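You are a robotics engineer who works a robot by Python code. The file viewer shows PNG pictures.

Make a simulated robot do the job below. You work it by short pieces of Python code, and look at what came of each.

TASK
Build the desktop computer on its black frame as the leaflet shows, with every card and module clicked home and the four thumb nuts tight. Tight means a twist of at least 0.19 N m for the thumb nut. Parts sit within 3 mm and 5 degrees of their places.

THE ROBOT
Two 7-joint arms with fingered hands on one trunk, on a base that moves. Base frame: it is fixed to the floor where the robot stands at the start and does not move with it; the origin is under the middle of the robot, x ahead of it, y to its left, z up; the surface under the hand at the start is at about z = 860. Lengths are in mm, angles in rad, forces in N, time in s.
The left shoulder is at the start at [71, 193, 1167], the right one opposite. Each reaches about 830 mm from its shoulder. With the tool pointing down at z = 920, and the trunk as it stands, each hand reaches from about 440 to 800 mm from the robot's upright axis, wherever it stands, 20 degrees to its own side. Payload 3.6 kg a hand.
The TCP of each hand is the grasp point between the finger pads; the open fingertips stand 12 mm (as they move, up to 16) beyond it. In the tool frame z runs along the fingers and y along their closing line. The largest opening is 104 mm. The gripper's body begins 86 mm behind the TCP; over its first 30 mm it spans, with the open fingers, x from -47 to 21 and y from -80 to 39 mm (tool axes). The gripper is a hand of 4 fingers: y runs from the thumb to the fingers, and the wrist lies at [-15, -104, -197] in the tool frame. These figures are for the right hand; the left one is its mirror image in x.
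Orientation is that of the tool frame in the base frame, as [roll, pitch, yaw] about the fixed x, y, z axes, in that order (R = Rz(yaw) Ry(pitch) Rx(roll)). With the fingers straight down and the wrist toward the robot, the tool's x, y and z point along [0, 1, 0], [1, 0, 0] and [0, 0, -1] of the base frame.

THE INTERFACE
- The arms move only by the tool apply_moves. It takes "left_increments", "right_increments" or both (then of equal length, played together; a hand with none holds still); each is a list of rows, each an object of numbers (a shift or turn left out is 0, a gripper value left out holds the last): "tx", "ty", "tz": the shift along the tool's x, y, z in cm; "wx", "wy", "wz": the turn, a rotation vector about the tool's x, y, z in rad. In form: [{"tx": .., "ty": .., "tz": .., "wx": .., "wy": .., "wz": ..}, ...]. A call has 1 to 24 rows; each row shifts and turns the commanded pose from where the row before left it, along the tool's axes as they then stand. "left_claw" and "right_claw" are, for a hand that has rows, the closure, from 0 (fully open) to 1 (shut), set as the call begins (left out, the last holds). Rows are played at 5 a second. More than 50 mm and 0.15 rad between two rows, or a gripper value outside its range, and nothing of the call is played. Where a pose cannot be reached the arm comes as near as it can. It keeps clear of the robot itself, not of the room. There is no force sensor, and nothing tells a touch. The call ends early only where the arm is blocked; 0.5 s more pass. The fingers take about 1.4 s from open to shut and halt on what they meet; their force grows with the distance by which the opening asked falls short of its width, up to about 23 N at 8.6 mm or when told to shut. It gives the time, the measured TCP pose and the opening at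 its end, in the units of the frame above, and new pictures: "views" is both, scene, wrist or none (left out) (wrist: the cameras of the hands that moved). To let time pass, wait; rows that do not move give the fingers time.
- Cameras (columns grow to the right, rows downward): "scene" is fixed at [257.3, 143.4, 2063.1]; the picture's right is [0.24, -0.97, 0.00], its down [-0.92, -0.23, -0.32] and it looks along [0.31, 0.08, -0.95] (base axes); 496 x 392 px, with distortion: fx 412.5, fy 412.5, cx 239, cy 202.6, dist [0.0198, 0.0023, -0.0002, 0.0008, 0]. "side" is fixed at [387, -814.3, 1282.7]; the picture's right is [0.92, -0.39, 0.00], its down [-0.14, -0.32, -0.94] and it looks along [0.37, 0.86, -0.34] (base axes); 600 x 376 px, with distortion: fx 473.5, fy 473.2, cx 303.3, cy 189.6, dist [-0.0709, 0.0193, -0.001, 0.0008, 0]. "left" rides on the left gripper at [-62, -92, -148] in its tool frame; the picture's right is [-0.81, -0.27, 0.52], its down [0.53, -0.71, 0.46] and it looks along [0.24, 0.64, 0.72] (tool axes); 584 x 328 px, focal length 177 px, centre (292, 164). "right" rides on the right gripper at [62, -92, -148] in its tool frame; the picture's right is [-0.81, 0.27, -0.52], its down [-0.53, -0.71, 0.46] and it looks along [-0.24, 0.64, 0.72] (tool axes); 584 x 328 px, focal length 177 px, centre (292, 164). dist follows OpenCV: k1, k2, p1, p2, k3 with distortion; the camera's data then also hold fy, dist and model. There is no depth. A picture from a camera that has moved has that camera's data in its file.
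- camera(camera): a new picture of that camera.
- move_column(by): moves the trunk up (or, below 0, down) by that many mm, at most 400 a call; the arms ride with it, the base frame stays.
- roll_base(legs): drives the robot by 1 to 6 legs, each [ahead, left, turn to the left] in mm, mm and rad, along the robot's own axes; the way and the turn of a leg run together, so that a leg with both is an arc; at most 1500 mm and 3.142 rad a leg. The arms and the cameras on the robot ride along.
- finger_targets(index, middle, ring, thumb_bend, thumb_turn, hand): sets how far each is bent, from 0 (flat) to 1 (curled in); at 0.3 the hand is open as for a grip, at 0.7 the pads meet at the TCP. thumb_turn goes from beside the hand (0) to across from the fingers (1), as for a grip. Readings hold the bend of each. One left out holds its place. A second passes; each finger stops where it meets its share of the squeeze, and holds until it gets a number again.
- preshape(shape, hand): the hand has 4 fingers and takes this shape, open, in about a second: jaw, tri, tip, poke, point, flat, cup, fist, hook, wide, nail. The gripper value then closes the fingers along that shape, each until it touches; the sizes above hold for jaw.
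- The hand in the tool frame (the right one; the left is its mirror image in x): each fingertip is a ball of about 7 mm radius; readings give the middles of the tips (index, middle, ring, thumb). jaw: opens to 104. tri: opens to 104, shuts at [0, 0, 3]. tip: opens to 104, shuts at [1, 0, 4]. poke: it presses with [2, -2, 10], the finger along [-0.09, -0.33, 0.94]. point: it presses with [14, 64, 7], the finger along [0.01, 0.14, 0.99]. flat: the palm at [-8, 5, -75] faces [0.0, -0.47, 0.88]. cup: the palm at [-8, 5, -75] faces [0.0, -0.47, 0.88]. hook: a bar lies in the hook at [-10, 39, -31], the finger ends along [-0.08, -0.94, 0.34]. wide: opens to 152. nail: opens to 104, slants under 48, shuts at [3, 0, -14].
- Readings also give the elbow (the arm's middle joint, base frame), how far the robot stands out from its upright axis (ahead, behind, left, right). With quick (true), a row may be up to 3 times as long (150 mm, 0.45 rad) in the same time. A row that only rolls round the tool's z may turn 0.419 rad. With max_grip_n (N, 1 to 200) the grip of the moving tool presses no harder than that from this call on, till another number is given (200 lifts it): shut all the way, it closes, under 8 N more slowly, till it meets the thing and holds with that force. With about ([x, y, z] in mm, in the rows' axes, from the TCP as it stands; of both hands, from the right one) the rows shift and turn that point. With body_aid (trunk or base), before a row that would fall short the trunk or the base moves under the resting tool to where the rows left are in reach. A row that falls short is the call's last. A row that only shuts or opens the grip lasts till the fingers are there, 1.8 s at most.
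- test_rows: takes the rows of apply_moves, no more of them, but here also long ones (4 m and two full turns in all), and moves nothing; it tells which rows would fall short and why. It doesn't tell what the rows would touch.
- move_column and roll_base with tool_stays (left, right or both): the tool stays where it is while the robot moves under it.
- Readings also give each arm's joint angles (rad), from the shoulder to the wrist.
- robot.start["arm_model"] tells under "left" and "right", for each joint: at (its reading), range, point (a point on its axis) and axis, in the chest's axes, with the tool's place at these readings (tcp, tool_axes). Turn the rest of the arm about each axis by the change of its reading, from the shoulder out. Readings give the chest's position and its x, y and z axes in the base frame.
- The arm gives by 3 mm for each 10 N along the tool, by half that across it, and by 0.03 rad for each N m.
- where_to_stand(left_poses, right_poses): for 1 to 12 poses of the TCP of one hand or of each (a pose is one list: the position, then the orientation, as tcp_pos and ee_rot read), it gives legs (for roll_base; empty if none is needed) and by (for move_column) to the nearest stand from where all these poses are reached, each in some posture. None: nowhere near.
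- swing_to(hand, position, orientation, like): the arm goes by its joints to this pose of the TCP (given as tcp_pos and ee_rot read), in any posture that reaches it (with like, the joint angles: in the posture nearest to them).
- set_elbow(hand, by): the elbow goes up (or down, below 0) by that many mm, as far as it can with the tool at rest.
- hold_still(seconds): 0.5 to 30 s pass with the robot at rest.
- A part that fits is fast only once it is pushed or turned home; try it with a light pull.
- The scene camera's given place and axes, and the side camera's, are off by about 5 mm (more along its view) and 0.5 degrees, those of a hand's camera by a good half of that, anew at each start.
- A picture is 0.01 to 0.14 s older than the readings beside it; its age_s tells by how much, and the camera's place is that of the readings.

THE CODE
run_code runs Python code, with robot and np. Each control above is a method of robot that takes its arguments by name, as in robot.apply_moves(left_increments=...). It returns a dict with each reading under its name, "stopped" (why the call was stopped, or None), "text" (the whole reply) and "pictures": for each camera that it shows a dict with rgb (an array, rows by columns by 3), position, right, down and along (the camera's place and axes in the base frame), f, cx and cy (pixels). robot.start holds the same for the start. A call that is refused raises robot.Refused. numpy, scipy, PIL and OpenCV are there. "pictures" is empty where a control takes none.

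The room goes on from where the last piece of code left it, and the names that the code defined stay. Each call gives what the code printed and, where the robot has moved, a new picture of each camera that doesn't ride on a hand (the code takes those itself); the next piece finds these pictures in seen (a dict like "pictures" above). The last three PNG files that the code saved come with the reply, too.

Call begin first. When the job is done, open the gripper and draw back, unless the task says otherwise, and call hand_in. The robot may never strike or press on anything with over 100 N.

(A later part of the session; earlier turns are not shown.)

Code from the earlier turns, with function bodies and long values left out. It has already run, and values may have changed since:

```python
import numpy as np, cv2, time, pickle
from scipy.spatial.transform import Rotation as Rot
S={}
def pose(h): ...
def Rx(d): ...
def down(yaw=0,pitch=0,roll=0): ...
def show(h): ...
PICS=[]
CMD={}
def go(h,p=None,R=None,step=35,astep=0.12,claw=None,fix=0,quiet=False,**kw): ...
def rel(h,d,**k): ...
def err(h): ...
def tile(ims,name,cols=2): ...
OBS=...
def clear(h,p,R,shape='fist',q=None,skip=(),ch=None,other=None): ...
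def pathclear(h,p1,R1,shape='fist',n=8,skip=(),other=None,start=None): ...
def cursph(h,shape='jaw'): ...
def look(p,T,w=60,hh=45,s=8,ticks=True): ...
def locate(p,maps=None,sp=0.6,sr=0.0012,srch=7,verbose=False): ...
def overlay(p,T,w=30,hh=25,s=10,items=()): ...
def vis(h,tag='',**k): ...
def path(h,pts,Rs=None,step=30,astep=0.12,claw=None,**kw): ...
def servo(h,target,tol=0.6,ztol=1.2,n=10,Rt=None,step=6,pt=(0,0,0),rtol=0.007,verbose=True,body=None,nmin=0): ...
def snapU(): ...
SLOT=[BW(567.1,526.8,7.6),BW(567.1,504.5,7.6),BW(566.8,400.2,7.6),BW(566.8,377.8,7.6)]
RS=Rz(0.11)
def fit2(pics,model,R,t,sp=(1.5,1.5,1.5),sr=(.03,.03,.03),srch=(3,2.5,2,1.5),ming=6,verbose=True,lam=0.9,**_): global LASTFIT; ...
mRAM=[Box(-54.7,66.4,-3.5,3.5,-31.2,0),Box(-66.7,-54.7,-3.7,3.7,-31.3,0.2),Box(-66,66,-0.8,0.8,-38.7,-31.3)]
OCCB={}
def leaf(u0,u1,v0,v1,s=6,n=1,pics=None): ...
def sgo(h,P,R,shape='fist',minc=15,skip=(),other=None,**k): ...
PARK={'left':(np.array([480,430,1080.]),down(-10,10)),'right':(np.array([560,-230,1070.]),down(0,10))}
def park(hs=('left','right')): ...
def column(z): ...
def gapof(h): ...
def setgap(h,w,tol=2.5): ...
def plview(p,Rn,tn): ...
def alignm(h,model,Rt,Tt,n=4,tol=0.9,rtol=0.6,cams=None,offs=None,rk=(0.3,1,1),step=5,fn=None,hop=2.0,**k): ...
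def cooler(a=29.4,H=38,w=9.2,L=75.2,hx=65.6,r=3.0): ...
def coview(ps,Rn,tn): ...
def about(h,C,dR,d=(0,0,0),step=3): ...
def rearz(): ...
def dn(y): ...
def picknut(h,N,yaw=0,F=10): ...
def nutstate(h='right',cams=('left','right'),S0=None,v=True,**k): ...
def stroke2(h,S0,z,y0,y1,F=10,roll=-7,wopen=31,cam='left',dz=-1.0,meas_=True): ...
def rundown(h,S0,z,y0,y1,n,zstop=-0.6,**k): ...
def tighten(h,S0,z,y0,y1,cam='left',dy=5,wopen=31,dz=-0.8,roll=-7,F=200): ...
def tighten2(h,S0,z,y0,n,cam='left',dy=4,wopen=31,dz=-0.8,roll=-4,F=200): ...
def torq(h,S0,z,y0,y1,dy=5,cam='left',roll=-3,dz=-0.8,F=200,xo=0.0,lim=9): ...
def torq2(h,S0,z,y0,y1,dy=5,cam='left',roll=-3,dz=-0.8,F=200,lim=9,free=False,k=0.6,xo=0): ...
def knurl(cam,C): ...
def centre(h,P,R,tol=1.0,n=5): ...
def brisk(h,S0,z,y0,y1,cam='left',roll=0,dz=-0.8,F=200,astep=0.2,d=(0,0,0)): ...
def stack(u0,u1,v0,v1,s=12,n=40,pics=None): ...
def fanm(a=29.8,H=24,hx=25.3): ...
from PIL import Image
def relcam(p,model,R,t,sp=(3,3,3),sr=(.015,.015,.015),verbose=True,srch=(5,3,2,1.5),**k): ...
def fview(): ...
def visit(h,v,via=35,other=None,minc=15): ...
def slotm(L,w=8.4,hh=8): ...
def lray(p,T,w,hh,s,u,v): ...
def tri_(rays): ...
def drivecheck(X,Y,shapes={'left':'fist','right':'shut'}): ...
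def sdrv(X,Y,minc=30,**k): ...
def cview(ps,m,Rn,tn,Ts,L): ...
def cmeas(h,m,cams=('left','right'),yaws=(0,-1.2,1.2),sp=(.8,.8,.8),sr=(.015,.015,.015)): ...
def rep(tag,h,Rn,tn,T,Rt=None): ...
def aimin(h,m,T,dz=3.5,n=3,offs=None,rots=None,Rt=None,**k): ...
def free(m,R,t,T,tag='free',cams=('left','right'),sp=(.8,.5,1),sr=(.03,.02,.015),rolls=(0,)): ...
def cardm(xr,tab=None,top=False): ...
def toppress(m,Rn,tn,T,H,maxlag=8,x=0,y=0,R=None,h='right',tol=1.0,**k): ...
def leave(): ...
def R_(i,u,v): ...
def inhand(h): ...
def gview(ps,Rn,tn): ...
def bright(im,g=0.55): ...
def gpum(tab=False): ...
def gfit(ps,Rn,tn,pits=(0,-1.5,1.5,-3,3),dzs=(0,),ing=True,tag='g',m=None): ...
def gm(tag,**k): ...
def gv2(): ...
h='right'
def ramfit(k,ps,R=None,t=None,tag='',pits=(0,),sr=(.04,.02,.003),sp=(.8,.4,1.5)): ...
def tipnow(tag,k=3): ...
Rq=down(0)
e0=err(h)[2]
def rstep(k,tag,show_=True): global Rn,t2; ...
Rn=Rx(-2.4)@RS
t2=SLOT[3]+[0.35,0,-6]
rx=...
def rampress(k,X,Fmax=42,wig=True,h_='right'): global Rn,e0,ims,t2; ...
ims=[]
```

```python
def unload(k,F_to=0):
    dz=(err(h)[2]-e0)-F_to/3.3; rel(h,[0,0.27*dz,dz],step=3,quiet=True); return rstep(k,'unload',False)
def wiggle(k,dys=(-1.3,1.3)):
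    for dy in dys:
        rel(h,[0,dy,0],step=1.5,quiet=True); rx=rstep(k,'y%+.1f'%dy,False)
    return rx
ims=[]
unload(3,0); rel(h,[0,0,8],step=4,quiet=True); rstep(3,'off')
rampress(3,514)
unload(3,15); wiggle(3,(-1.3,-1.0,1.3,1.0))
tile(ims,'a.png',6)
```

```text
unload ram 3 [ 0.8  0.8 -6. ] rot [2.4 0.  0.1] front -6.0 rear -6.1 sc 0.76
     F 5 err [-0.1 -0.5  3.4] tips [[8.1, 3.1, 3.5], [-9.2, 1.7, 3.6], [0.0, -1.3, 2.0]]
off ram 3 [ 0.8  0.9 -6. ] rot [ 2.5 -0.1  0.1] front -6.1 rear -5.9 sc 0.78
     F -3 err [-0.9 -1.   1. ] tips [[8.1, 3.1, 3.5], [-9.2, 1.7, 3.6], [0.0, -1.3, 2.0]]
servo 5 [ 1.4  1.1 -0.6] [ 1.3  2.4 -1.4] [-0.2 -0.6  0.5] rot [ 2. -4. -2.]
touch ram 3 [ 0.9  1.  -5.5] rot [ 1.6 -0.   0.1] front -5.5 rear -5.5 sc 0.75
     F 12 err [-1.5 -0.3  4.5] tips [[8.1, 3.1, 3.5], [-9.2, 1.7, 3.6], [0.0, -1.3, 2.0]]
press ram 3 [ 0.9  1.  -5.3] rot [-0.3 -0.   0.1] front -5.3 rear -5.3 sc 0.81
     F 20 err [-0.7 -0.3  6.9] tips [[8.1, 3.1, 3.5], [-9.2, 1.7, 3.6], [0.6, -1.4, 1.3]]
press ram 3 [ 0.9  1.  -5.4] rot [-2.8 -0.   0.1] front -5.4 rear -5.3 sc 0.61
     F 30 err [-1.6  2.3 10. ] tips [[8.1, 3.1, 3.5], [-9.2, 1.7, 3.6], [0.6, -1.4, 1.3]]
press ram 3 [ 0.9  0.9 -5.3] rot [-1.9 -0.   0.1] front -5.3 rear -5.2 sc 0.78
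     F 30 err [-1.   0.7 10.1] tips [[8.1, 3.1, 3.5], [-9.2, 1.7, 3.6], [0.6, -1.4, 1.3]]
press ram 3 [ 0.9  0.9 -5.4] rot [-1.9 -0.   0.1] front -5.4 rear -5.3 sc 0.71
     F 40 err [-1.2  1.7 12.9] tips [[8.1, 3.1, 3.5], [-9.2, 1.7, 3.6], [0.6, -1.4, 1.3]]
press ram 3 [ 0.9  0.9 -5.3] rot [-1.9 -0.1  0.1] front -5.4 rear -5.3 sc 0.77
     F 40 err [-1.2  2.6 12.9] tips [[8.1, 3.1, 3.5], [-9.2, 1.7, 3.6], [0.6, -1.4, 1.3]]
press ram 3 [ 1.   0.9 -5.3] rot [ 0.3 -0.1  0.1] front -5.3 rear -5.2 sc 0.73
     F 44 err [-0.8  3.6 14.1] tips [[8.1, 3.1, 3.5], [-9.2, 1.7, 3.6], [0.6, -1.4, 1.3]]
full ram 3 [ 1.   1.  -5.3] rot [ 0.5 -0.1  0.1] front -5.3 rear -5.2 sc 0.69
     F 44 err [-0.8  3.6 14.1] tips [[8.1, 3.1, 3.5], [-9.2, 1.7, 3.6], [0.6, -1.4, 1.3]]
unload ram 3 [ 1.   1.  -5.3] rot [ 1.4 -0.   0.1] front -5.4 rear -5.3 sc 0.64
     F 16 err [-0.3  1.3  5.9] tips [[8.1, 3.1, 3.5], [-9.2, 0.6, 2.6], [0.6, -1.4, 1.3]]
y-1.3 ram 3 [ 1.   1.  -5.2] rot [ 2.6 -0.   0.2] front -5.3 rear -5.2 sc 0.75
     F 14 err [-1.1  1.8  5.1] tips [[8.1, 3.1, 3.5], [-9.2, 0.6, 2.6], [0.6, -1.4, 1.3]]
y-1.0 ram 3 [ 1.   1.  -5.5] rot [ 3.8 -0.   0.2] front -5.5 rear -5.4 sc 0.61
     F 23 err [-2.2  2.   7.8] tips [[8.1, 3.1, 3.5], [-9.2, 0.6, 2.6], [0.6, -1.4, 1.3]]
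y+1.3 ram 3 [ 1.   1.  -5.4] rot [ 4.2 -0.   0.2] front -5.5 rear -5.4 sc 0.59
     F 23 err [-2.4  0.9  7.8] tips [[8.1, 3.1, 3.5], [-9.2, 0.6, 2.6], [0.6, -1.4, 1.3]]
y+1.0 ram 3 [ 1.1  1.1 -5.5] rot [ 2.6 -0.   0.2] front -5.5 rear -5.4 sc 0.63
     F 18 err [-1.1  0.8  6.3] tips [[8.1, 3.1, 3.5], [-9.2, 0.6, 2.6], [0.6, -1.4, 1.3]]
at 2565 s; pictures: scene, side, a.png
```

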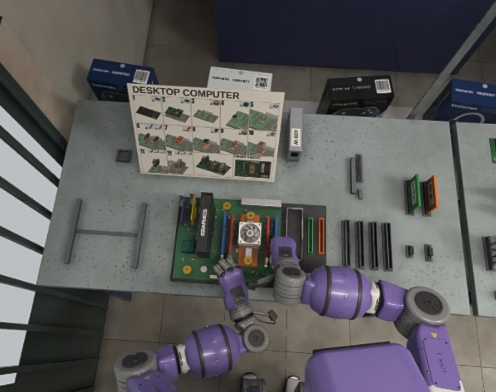

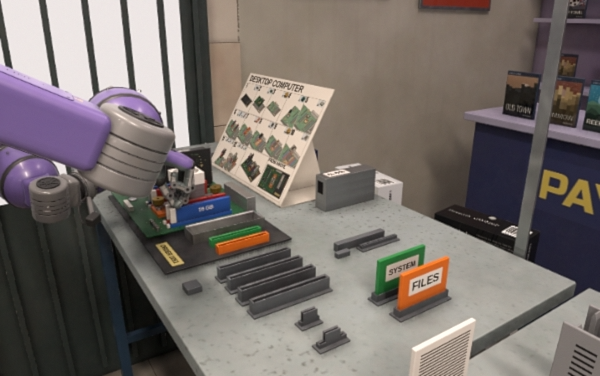

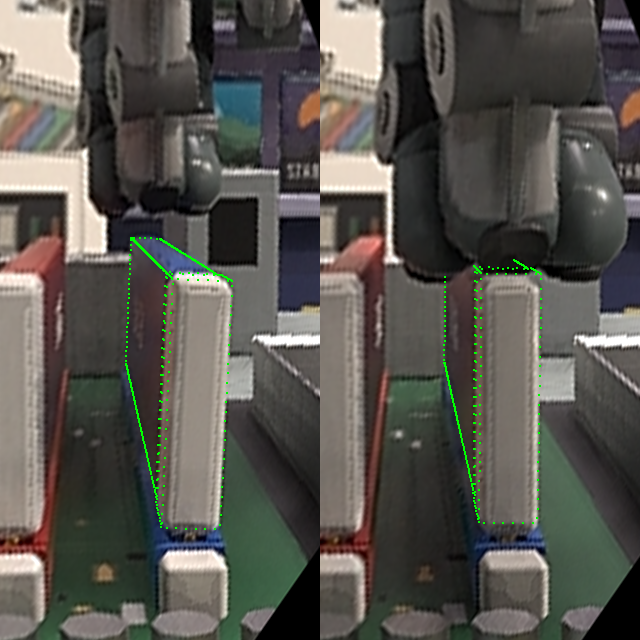

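```python
for i in range(4):
    rx=rstep(3,'now',False)
    if abs(rx+0.4)<0.7: break
    rel(h,[0,np.clip(np.radians(rx+.4)*32,-1.5,1.5),0],step=1.5,quiet=True)
dz=err(h)[2]-e0; path(h,[CMD[h][0]+[0,0.45*dz,dz],CMD[h][0]+[0,0.45*dz,dz+12]],step=3); rstep(3,'off',False)
ims=[]
for i in(491,592,741,860,494,594):
    p=locate(PICS[i]); P,R=p['pose']
    ims.append(bright(look(p,P+[0,0,-30],45,22,9),.7))
tile(ims,'a.png',2)
print([(p['id'],p['h']) for p in PICS[492:500]])
```

```text
now ram 3 [ 1.1  1.  -5.5] rot [ 2.5 -0.   0.2] front -5.5 rear -5.4 sc 0.62
     F 18 err [-1.1  0.8  6.3] tips [[8.1, 3.1, 3.5], [-9.2, 0.6, 2.6], [0.6, -1.4, 1.3]]
now ram 3 [ 1.2  1.  -5.5] rot [2.4 0.  0.2] front -5.5 rear -5.5 sc 0.63
     F 18 err [-1.  -0.7  6.3] tips [[8.1, 3.1, 3.5], [-9.2, 0.6, 2.6], [0.6, -1.4, 1.3]]
now ram 3 [ 1.2  1.  -5.3] rot [-0.5  0.   0.2] front -5.3 rear -5.3 sc 0.68
     F 16 err [-1.3  0.1  5.7] tips [[8.1, 3.1, 3.5], [-9.2, 0.6, 2.6], [0.6, -1.4, 1.3]]
off ram 3 [ 1.2  0.9 -6. ] rot [-1.4 -0.   0.2] front -6.0 rear -5.9 sc 0.72
     F 2 err [-0.5 -2.9  1.6] tips [[8.1, 3.1, 3.5], [-9.2, 0.6, 2.6], [1.6, -1.7, 2.1]]
[(492, 'left'), (493, 'left'), (494, 'right'), (495, 'left'), (496, 'right'), (497, 'left'), (498, 'right'), (499, 'left')]
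at 2567 s; pictures: scene, side, a.png
```

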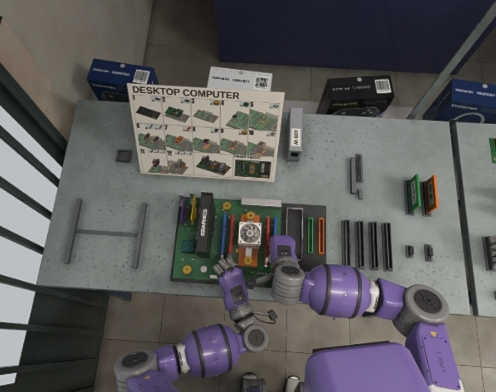

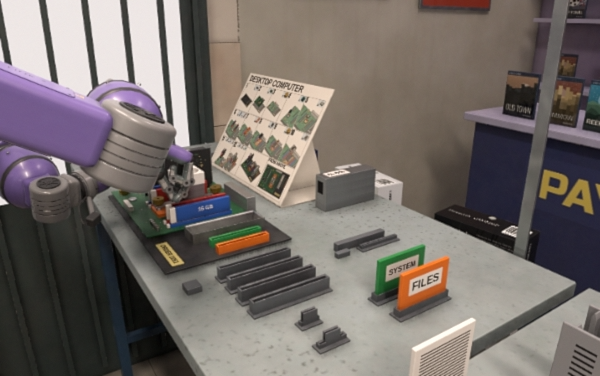

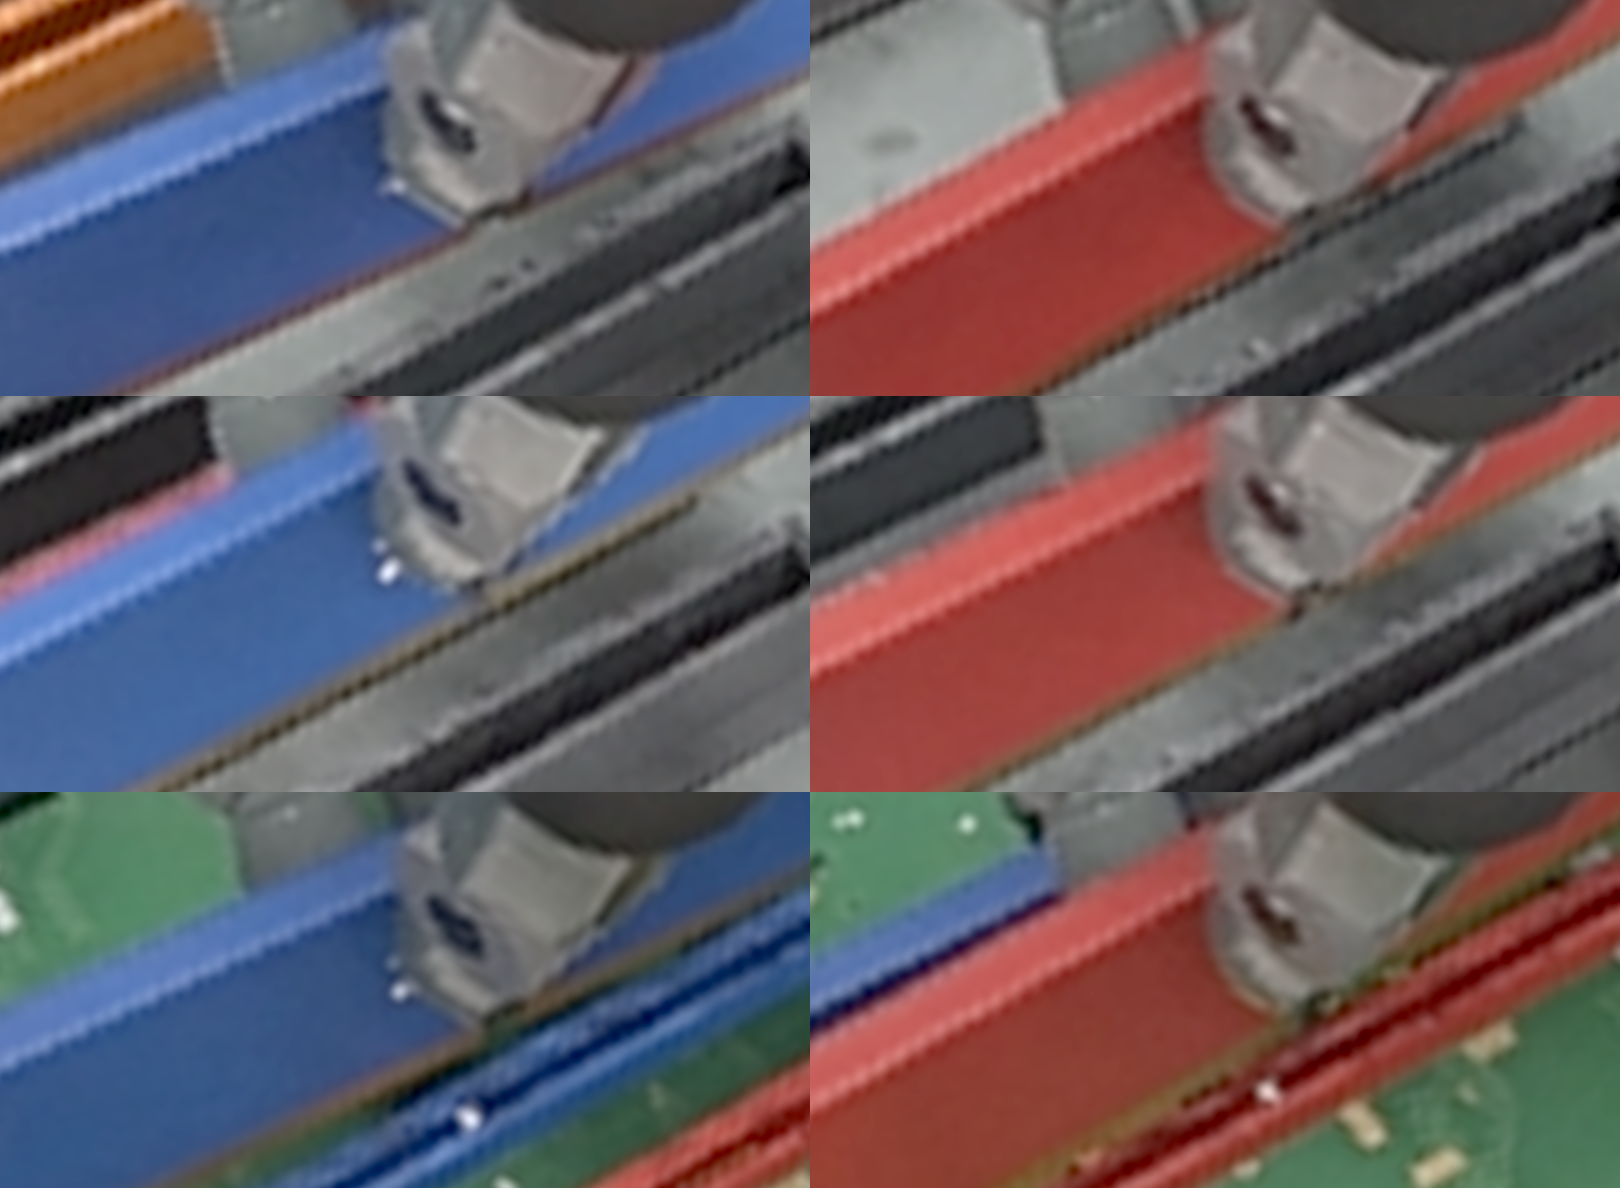

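```python
RAM3=(Rn,t2)
ims=[]; Rn=RS.copy(); t2=SLOT[2]+[0.35,0.5,-6]; k=2
e0=err(h)[2]; rx=rstep(2,'before')
Rq2=down(0,0,0)
ft=np.array(S[h+'_fingertips']); mid=np.array([(ft[0,0]+ft[1,0])/4+ft[3,0]/2,0,3.0])
sgo(h,np.array([520,5,960.]),Rq,'fist',minc=5,step=15,other=cursph('left','fist'))
sgo(h,np.array([622,8,960.]),Rq,'fist',minc=5,step=20,other=cursph('left','fist'))
Q=np.array([622,SLOT[2][1]-np.radians(rx)*36,927.3])
print(pathclear(h,Q+[0,0,4]-Rq@mid,Rq,'fist'))
go(h,Q+[0,-4,14]-Rq@mid,step=10,quiet=True)
p=servo(h,Q+[0,0,4],body=(np.eye(3),mid),Rt=Rq,tol=0.9,ztol=1.5,n=4,rtol=0.02); e0=err(h)[2]
rstep(2,'hover')
tile(ims+[look(p,[600,45,945],45,45,7)],'a.png',3)
```

```text
before ram 2 [ 0.   0.7 -5.8] rot [ 0.9 -0.  -0. ] front -5.9 rear -5.8 sc 0.48
     F 0 err [-0.5 -2.9  1.6] tips [[8.1, 3.1, 3.5], [-9.2, 0.6, 2.6], [1.6, -1.7, 2.1]]
((2.9, 'cooler'), np.float64(0.43), np.float64(0.0))
servo 3 [-1.  -4.8 12.8] [-0.7 -1.5  0.6] [ 0.1  0.  -0.1] rot [ 0. -0. -4.]
hover ram 2 [-0.   0.7 -5.7] rot [ 0.6 -0.1 -0. ] front -5.8 rear -5.6 sc 0.46
     F 0 err [-1.2 -0.6  2. ] tips [[8.1, 3.1, 3.5], [-9.2, 0.6, 2.6], [1.6, -1.7, 2.1]]
at 2572 s; pictures: scene, side, a.png
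```

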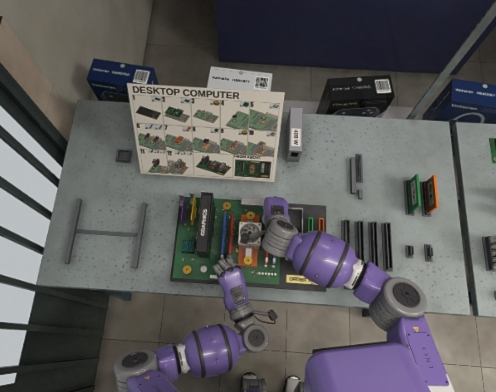

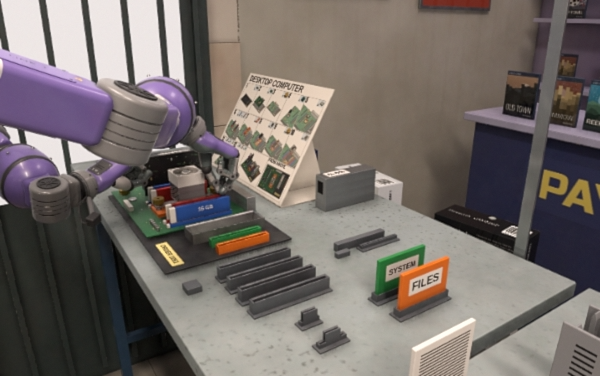

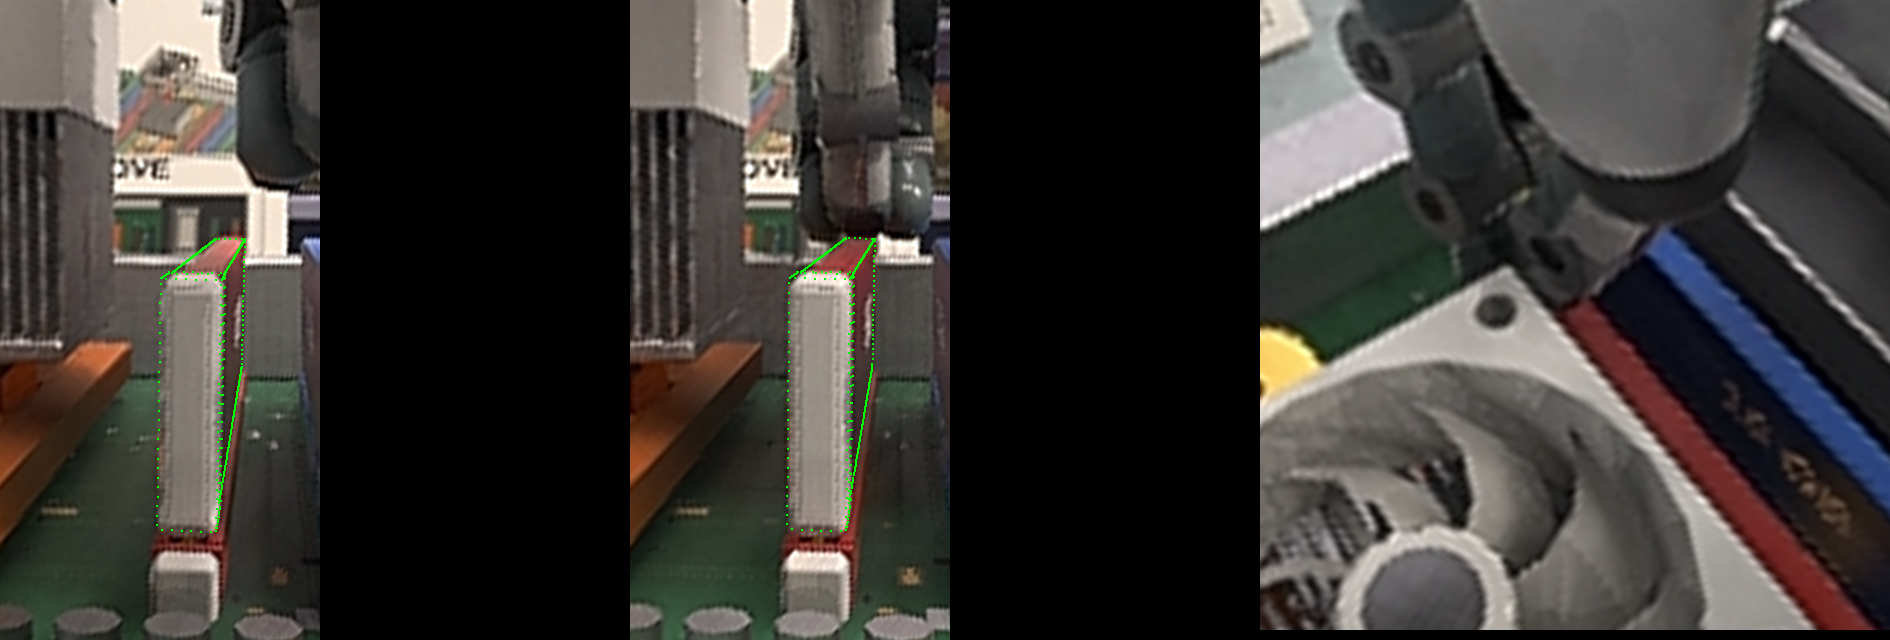

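```python
ims=[]
rel(h,[0,0.3,-4.5],step=2,quiet=True); rstep(2,'touch')
if (err(h)[2]-e0)*3.3<6: rel(h,[0,-.4,-1.5],step=2,quiet=True); rstep(2,'touch')
for dy in(-1.2,-1.0,1.2,1.2):
    rel(h,[0,dy,0],step=1.5,quiet=True); rx=rstep(2,'y%+.1f'%dy); print('     tcp y',pose(h)[0][1].round(1))
tile(ims,'a.png',6)
```

```text
touch ram 2 [ 0.   0.7 -5.6] rot [-1.7 -0.1 -0. ] front -5.7 rear -5.6 sc 0.52
     F 11 err [-0.7 -0.2  5.2] tips [[8.1, 3.1, 3.5], [-9.2, 0.6, 2.6], [1.6, -1.7, 2.1]]
y-1.2 ram 2 [ 0.   0.5 -5.7] rot [-1.6 -0.1  0. ] front -5.7 rear -5.6 sc 0.42
     F 8 err [-0.7  1.   4.4] tips [[8.1, 3.1, 3.5], [-9.2, 0.6, 2.6], [1.6, -1.7, 2.1]]
     tcp y 36.1
y-1.0 ram 2 [ 0.1  0.6 -5.8] rot [-0.6 -0.1  0. ] front -5.9 rear -5.7 sc 0.42
     F 8 err [-1.8  1.4  4.3] tips [[8.1, 3.1, 3.5], [-9.2, 0.6, 2.6], [1.6, -1.7, 2.1]]
     tcp y 35.5
y+1.2 ram 2 [ 0.1  0.6 -5.7] rot [-0.2 -0.  -0. ] front -5.7 rear -5.7 sc 0.45
     F 8 err [-1.9  0.3  4.3] tips [[8.1, 3.1, 3.5], [-9.2, 0.6, 2.6], [1.1, -1.8, 0.3]]
     tcp y 35.6
y+1.2 ram 2 [ 0.1  0.6 -5.7] rot [-1.2  0.1 -0. ] front -5.7 rear -5.8 sc 0.54
     F 8 err [-2.4  0.9  4.5] tips [[8.1, 3.1, 3.5], [-9.2, 0.6, 2.6], [1.1, -1.8, 0.3]]
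     tcp y 37.4
at 2575 s; pictures: scene, side, a.png
```

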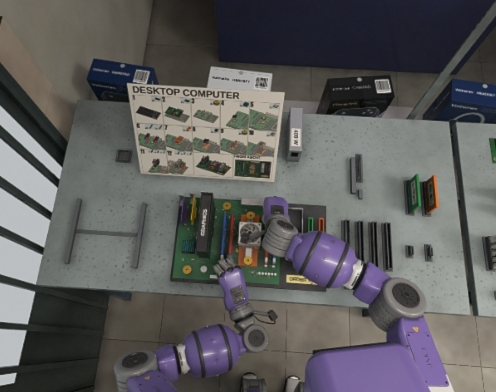

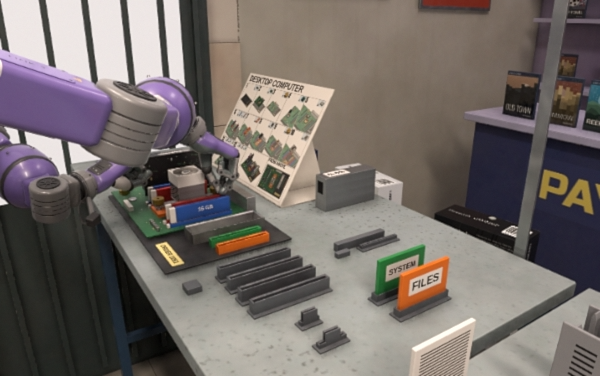

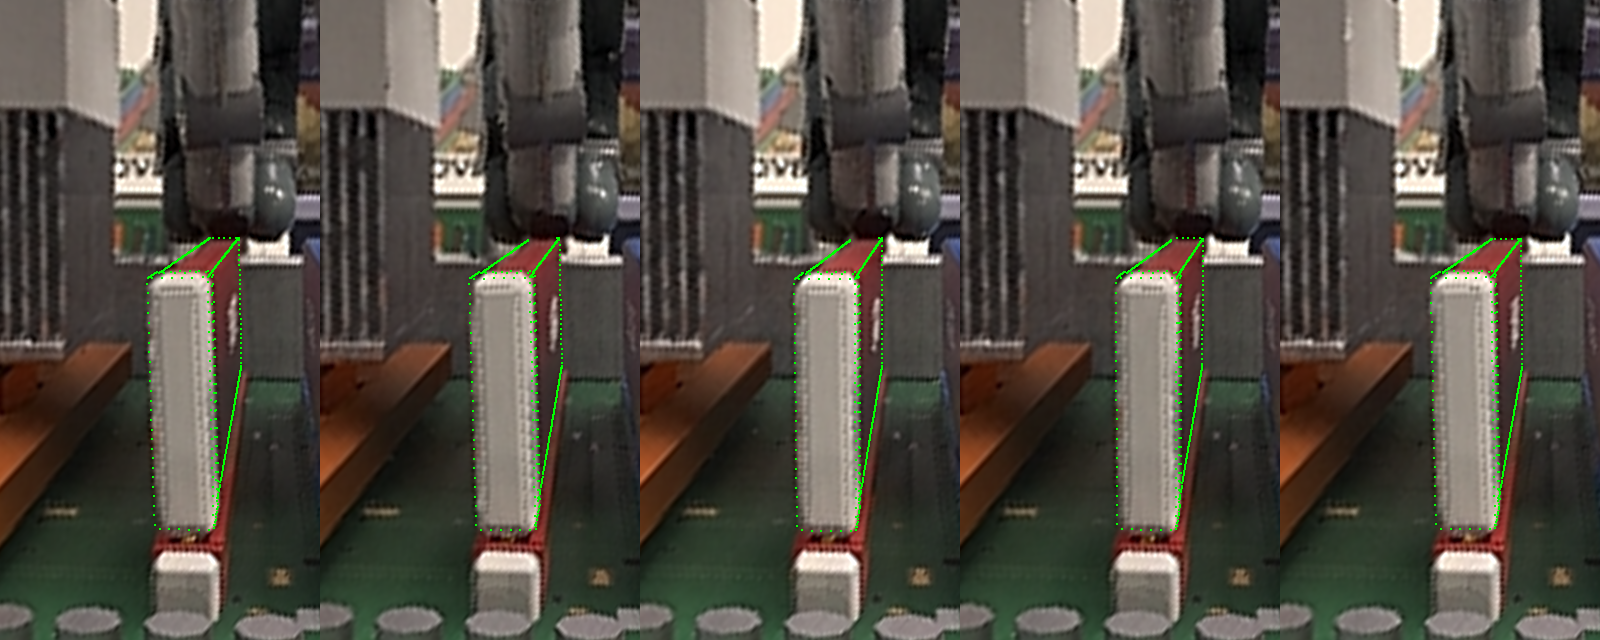

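```python
rel(h,[0,-0.6,0],step=1.5,quiet=True); rx=rstep(2,'y',False)
dz=err(h)[2]-e0; path(h,[CMD[h][0]+[0,0.27*dz,dz],CMD[h][0]+[0,0.27*dz,dz+14]],step=3); rstep(2,'off',False); RAM2=(Rn,t2)
OCCB_=dict(OCCB); OCCB.clear()
def hist(i0,i1,k):
    R=RS.copy(); t=None; out=[]
    for i in range(i0,i1):
        if PICS[i]['h']=='right' and abs(PICS[i]['pose'][0][0]-566)<60 and PICS[i]['pose'][0][2]<945:
            j=i+1 if PICS[i+1]['h']=='left' else i-1
            P=PICS[i]['pose'][0]; ps=[locate(PICS[i]),locate(PICS[j])]
            m=[dict(b,lo=b['lo']+[0,0,38.7],hi=b['hi']+[0,0,38.7]) for b in mRAM[:2]]; T_=SLOT[k]+[0.35,-0.1,0]; L=[]
            for z in(2,-1,-3.5,-6):
                R2,t2=fit2(ps,m,RS,T_+[0,0,z],sp=(1,.6,1.5),sr=(.04,.015,.005),verbose=False); L.append((LASTSC,R2,t2))
            sc,R2,t2=max(L,key=lambda a:a[0]); b=t2-T_; rv=Rot.from_matrix(R2@RS.T).as_rotvec(degrees=True)
            print(i,P.round(0),'x',b[0].round(1),'front',round(b[2]+66*np.radians(rv[1]),1),'rear',round(b[2]-66*np.radians(rv[1]),1),'lean',rv[0].round(1),'sc',round(sc,2))
hist(872,903,2); print(); hist(815,853,3)
OCCB.update(OCCB_)
```

```text
y ram 2 [ 0.1  0.5 -5.8] rot [-1.6  0.1 -0. ] front -5.7 rear -5.8 sc 0.49
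     F 9 err [-2.1  1.6  4.6] tips [[8.1, 3.1, 3.5], [-9.2, 0.6, 2.6], [0.4, -2.3, 1.8]]
off ram 2 [ 0.1  0.5 -5.8] rot [-1.6  0.  -0. ] front -5.8 rear -5.8 sc 0.49
     F -9 err [ 0.1 -1.7 -0.8] tips [[8.1, 3.1, 3.5], [-9.2, 0.6, 2.6], [0.4, -2.3, 1.8]]
872 [566.  38. 926.] x -0.4 front -0.2 rear -1.5 lean -0.8 sc 0.5
874 [566.  38. 926.] x -0.1 front -0.1 rear 0.1 lean -0.7 sc 0.51
876 [566.  37. 925.] x 0.0 front -0.6 rear 0.1 lean 0.6 sc 0.52
878 [566.  37. 924.] x 0.0 front -1.7 rear 0.1 lean 1.3 sc 0.5
880 [565.  36. 924.] x 0.4 front -2.9 rear -0.6 lean 2.0 sc 0.54
882 [565.  39. 923.] x 0.1 front -3.3 rear -1.4 lean -2.4 sc 0.54
886 [567.  37. 935.] x -0.2 front -3.2 rear -2.1 lean -3.1 sc 0.53
888 [569.  35. 934.] x 0.0 front -3.6 rear -1.8 lean -0.7 sc 0.49
890 [569.  36. 935.] x -0.3 front -5.5 rear -4.2 lean -0.2 sc 0.53
892 [568.  35. 932.] x 0.2 front -6.0 rear -4.5 lean 1.4 sc 0.59
894 [568.  35. 932.] x 0.2 front -6.4 rear -5.0 lean 0.7 sc 0.58
896 [569.  37. 931.] x 0.2 front -6.3 rear -5.0 lean -0.0 sc 0.61
898 [568.  36. 931.] x 0.2 front -5.7 rear -4.5 lean 0.6 sc 0.58
900 [569.  34. 944.] x 0.1 front -5.9 rear -5.5 lean 2.0 sc 0.69
902 [569.  34. 944.] x 0.1 front -6.1 rear -5.6 lean 1.9 sc 0.75

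815 [569.  13. 926.] x 0.5 front 2.2 rear 1.6 lean -0.9 sc 0.52
817 [568.  12. 929.] x 0.7 front -1.4 rear -2.1 lean -0.8 sc 0.52
819 [567.  16. 926.] x -0.4 front 3.0 rear 2.7 lean -1.6 sc 0.52
821 [566.  16. 930.] x -2.3 front 2.0 rear 1.4 lean -2.8 sc 0.52
823 [568.  16. 925.] x -0.0 front 0.5 rear -0.9 lean -1.6 sc 0.55
825 [568.  16. 925.] x -0.2 front -0.0 rear -1.8 lean -2.1 sc 0.53
827 [568.  16. 925.] x -0.5 front 0.0 rear -1.5 lean -2.6 sc 0.45
829 [566.  15. 924.] x -0.3 front -1.5 rear -1.8 lean -1.4 sc 0.51
831 [567.  16. 923.] x -0.5 front -1.5 rear -2.2 lean -1.7 sc 0.51
833 [566.  13. 922.] x -0.3 front -3.1 rear -1.6 lean 2.1 sc 0.57
835 [567.  12. 943.] x -0.2 front -3.5 rear -2.4 lean 2.8 sc 0.53
837 [569.  12. 934.] x -0.2 front -3.5 rear -2.2 lean 3.6 sc 0.62
839 [568.  13. 934.] x -0.2 front -4.1 rear -3.4 lean 3.6 sc 0.52
841 [569.  16. 933.] x -0.1 front -3.7 rear -2.4 lean 0.6 sc 0.57
843 [569.  16. 933.] x -0.6 front -4.0 rear -4.7 lean 0.1 sc 0.58
845 [570.  16. 931.] x 0.2 front -5.3 rear -6.3 lean -0.3 sc 0.61
847 [568.  18. 930.] x -0.1 front -5.6 rear -5.6 lean -0.5 sc 0.56
849 [568.  18. 930.] x -0.2 front -6.2 rear -6.3 lean -1.0 sc 0.57
851 [570.  17. 930.] x -0.1 front -6.0 rear -5.8 lean -0.3 sc 0.65
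at 2577 s; pictures: scene, side
```

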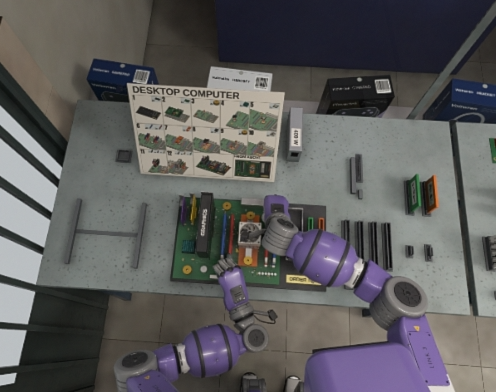

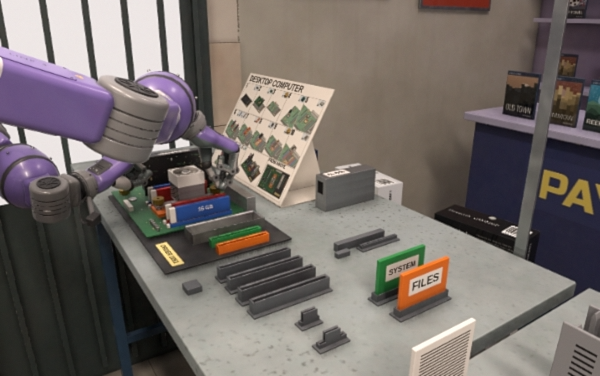

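```python
def leafbest(b,s,ids=None,n=1):
    ps=[PICS[i] for i in ids] if ids else None
    return leaf(*b,s=s,n=n,pics=ps)
ims=leafbest((5,100,112,208),9,range(0,42),2)
tile(ims,'a.png',2)
ims=[]
for i in(42,44,45,46):
    ims.append(Image.fromarray(PICS[i]['rgb']).resize((876,492),Image.BICUBIC))
tile(ims,'b.png',2)
```

```text
[(np.float64(1.03), 14), (np.float64(0.41), 34)]
at 2577 s; pictures: a.png, b.png
```

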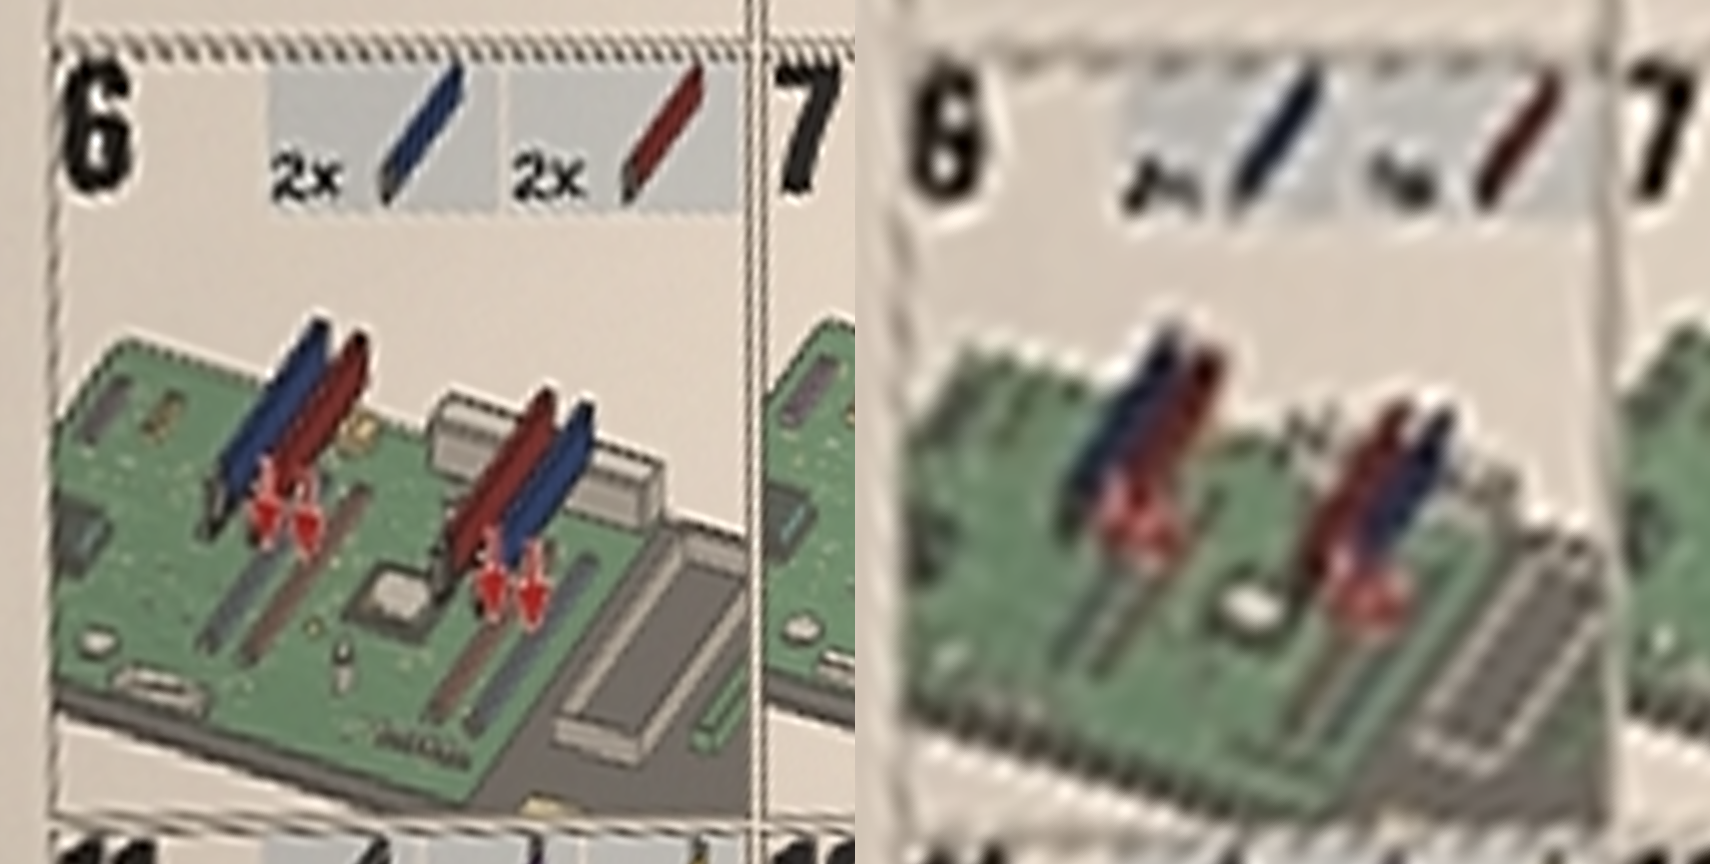

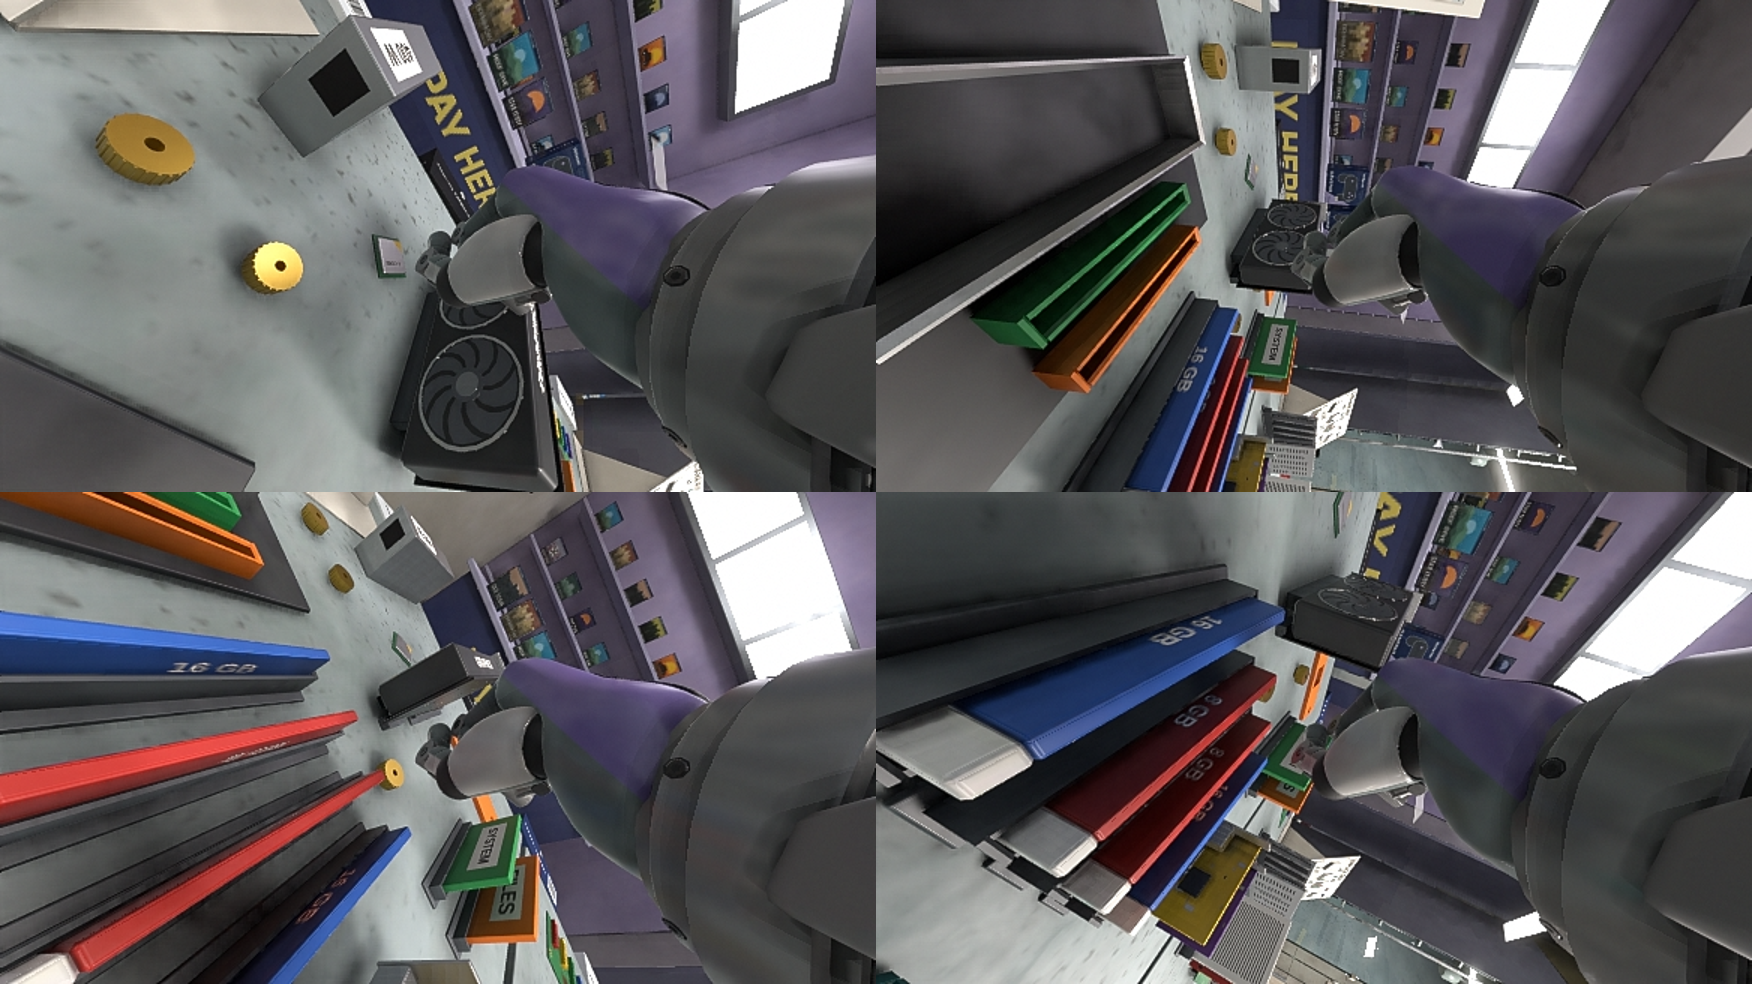

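```python
import inspect
show('right'); show('left')
print(OBS.keys() if hasattr(OBS,'keys') else OBS)
```

```text
right pos [623.6  34.9 942.3] ypr [-0.4 -0.1  0.1] w 0.0 q [1.388, 0.023, -1.414, 1.223, 0.511, -1.319, 1.257] elb [ 380. -231. 1159.] t 2576.7
left pos [492.5 163.6 942.8] ypr [ 8.2 53.6 25.2] w 0.1 q [0.616, 0.747, -1.34, 1.981, -1.052, -1.749, 1.529] elb [ 192.  322. 1052.] t 2576.7
dict_keys(['table', 'wall', 'frame', 'psu', 'gpu', 'ram', 'cards', 'drives', 'pole', 'next', 'board', 'io', 'post1', 'post2', 'foam', 'hs', 'nut1', 'nut2', 'ramA', 'ramL', 'ramR', 'plate', 'coholder', 'cooler', 'nut3', 'nut4', 'sidecam', 'yel', 'yhold', 'pur', 'gpuin'])
at 2577 s; pictures: none, as the robot has not moved
```

```python
print(OBS)
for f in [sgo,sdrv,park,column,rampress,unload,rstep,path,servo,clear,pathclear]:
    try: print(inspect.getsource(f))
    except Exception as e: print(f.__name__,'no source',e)
print(PARK)
leaf(100,210,200,300,s=8)
```

```text
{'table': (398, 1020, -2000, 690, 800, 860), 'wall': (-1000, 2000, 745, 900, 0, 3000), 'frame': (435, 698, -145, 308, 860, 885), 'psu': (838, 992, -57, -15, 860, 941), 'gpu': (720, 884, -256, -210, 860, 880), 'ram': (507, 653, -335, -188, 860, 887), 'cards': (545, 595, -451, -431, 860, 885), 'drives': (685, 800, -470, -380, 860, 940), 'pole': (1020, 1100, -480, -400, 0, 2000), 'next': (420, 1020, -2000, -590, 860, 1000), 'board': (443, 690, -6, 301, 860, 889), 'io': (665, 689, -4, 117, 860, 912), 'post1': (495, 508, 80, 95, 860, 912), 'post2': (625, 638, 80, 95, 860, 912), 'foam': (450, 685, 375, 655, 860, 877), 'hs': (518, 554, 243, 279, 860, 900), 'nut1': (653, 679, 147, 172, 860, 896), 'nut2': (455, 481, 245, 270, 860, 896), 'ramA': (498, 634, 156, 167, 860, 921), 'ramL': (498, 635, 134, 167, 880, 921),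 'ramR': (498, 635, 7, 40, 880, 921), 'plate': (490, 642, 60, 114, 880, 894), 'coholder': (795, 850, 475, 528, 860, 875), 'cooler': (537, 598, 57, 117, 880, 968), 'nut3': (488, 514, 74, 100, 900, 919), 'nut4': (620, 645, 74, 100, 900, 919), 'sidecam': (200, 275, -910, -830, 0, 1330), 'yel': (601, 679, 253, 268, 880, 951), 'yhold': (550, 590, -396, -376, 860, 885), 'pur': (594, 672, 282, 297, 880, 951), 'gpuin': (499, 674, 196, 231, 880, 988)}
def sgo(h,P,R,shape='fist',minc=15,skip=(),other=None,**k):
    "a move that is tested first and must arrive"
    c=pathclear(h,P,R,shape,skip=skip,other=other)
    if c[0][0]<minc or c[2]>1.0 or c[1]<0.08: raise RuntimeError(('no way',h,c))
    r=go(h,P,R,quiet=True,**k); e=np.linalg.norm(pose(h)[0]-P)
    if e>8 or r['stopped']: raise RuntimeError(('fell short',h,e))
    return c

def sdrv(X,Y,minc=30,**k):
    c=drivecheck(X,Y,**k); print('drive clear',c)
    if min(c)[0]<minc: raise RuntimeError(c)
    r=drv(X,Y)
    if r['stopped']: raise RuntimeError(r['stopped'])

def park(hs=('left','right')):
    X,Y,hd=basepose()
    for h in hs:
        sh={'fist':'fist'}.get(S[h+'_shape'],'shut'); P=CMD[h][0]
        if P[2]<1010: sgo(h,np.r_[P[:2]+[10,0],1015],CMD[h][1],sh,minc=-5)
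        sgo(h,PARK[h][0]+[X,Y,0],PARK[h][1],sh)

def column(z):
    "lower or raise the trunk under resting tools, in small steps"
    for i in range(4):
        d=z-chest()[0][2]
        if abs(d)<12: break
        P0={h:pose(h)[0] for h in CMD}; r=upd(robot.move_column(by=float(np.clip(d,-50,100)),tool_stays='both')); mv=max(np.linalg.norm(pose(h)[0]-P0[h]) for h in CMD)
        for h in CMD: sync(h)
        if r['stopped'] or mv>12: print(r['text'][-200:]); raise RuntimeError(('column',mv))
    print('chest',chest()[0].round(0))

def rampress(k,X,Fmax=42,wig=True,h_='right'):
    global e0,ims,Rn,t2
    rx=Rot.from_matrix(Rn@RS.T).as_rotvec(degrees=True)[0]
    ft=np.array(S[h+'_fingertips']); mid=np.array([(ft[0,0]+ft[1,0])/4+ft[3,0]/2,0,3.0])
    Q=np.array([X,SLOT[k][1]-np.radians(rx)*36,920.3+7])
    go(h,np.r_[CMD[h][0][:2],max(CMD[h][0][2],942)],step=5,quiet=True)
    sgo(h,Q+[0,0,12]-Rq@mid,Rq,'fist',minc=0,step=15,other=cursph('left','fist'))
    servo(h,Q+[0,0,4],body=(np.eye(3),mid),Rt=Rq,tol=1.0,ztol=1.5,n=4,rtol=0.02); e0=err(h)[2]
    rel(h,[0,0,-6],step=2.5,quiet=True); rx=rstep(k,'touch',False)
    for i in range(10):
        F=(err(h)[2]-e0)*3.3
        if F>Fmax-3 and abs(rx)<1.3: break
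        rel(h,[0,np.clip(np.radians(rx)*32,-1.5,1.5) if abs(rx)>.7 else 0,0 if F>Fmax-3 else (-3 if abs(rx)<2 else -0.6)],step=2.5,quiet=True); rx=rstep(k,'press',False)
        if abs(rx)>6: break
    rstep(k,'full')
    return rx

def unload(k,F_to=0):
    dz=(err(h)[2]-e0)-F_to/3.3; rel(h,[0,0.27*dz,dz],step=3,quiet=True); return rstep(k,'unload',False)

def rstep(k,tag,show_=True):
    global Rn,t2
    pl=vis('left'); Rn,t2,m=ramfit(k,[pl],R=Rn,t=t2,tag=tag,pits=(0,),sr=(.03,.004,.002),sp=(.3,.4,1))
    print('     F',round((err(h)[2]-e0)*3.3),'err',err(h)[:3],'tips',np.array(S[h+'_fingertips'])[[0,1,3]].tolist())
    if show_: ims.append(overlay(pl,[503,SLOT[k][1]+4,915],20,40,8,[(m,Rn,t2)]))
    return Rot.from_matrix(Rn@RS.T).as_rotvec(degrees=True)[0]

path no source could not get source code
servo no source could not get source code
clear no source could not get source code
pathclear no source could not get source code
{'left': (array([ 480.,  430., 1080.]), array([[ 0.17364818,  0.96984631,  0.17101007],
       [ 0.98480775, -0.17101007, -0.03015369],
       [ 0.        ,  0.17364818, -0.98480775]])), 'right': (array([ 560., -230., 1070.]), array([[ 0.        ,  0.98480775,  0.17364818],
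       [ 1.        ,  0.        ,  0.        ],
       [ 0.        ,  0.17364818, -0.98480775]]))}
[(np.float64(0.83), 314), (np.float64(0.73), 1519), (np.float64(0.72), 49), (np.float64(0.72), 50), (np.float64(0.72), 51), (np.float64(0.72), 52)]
at 2577 s; pictures: none, as the robot has not moved
```

```python
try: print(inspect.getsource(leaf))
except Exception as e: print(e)
a=leaf(100,210,200,300,s=8); b=leaf(300,415,200,300,s=8)
print(type(a))
tile([a,b],'l12.png',2)
```

```text
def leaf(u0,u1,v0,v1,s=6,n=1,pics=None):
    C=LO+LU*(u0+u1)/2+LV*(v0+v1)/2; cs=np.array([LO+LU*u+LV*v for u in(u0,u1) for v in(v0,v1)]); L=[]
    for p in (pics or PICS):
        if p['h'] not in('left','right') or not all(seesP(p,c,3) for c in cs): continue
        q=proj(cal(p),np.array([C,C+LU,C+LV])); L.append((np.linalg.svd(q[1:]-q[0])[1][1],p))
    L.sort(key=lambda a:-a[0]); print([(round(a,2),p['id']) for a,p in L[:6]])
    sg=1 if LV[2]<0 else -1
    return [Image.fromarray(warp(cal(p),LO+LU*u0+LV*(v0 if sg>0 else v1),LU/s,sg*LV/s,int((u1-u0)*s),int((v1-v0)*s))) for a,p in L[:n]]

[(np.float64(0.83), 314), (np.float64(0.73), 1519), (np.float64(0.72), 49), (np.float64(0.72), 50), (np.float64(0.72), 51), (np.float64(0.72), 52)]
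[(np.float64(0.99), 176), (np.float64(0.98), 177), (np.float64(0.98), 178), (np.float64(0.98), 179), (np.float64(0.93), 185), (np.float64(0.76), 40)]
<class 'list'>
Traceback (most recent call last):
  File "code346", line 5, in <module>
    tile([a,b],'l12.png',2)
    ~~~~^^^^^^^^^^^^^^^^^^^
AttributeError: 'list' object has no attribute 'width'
at 2577 s; pictures: none, as the robot has not moved
```

```python
tile(a+b,'l12.png',2)
c=leaf(0,420,0,300,s=4); c[0].save('lall.png')
```

```text
[(np.float64(0.12), 1593), (np.float64(0.12), 1592), (np.float64(0.1), 1637), (np.float64(0.1), 1645), (np.float64(0.1), 1644), (np.float64(0.1), 1643)]
at 2577 s; pictures: l12.png, lall.png
```

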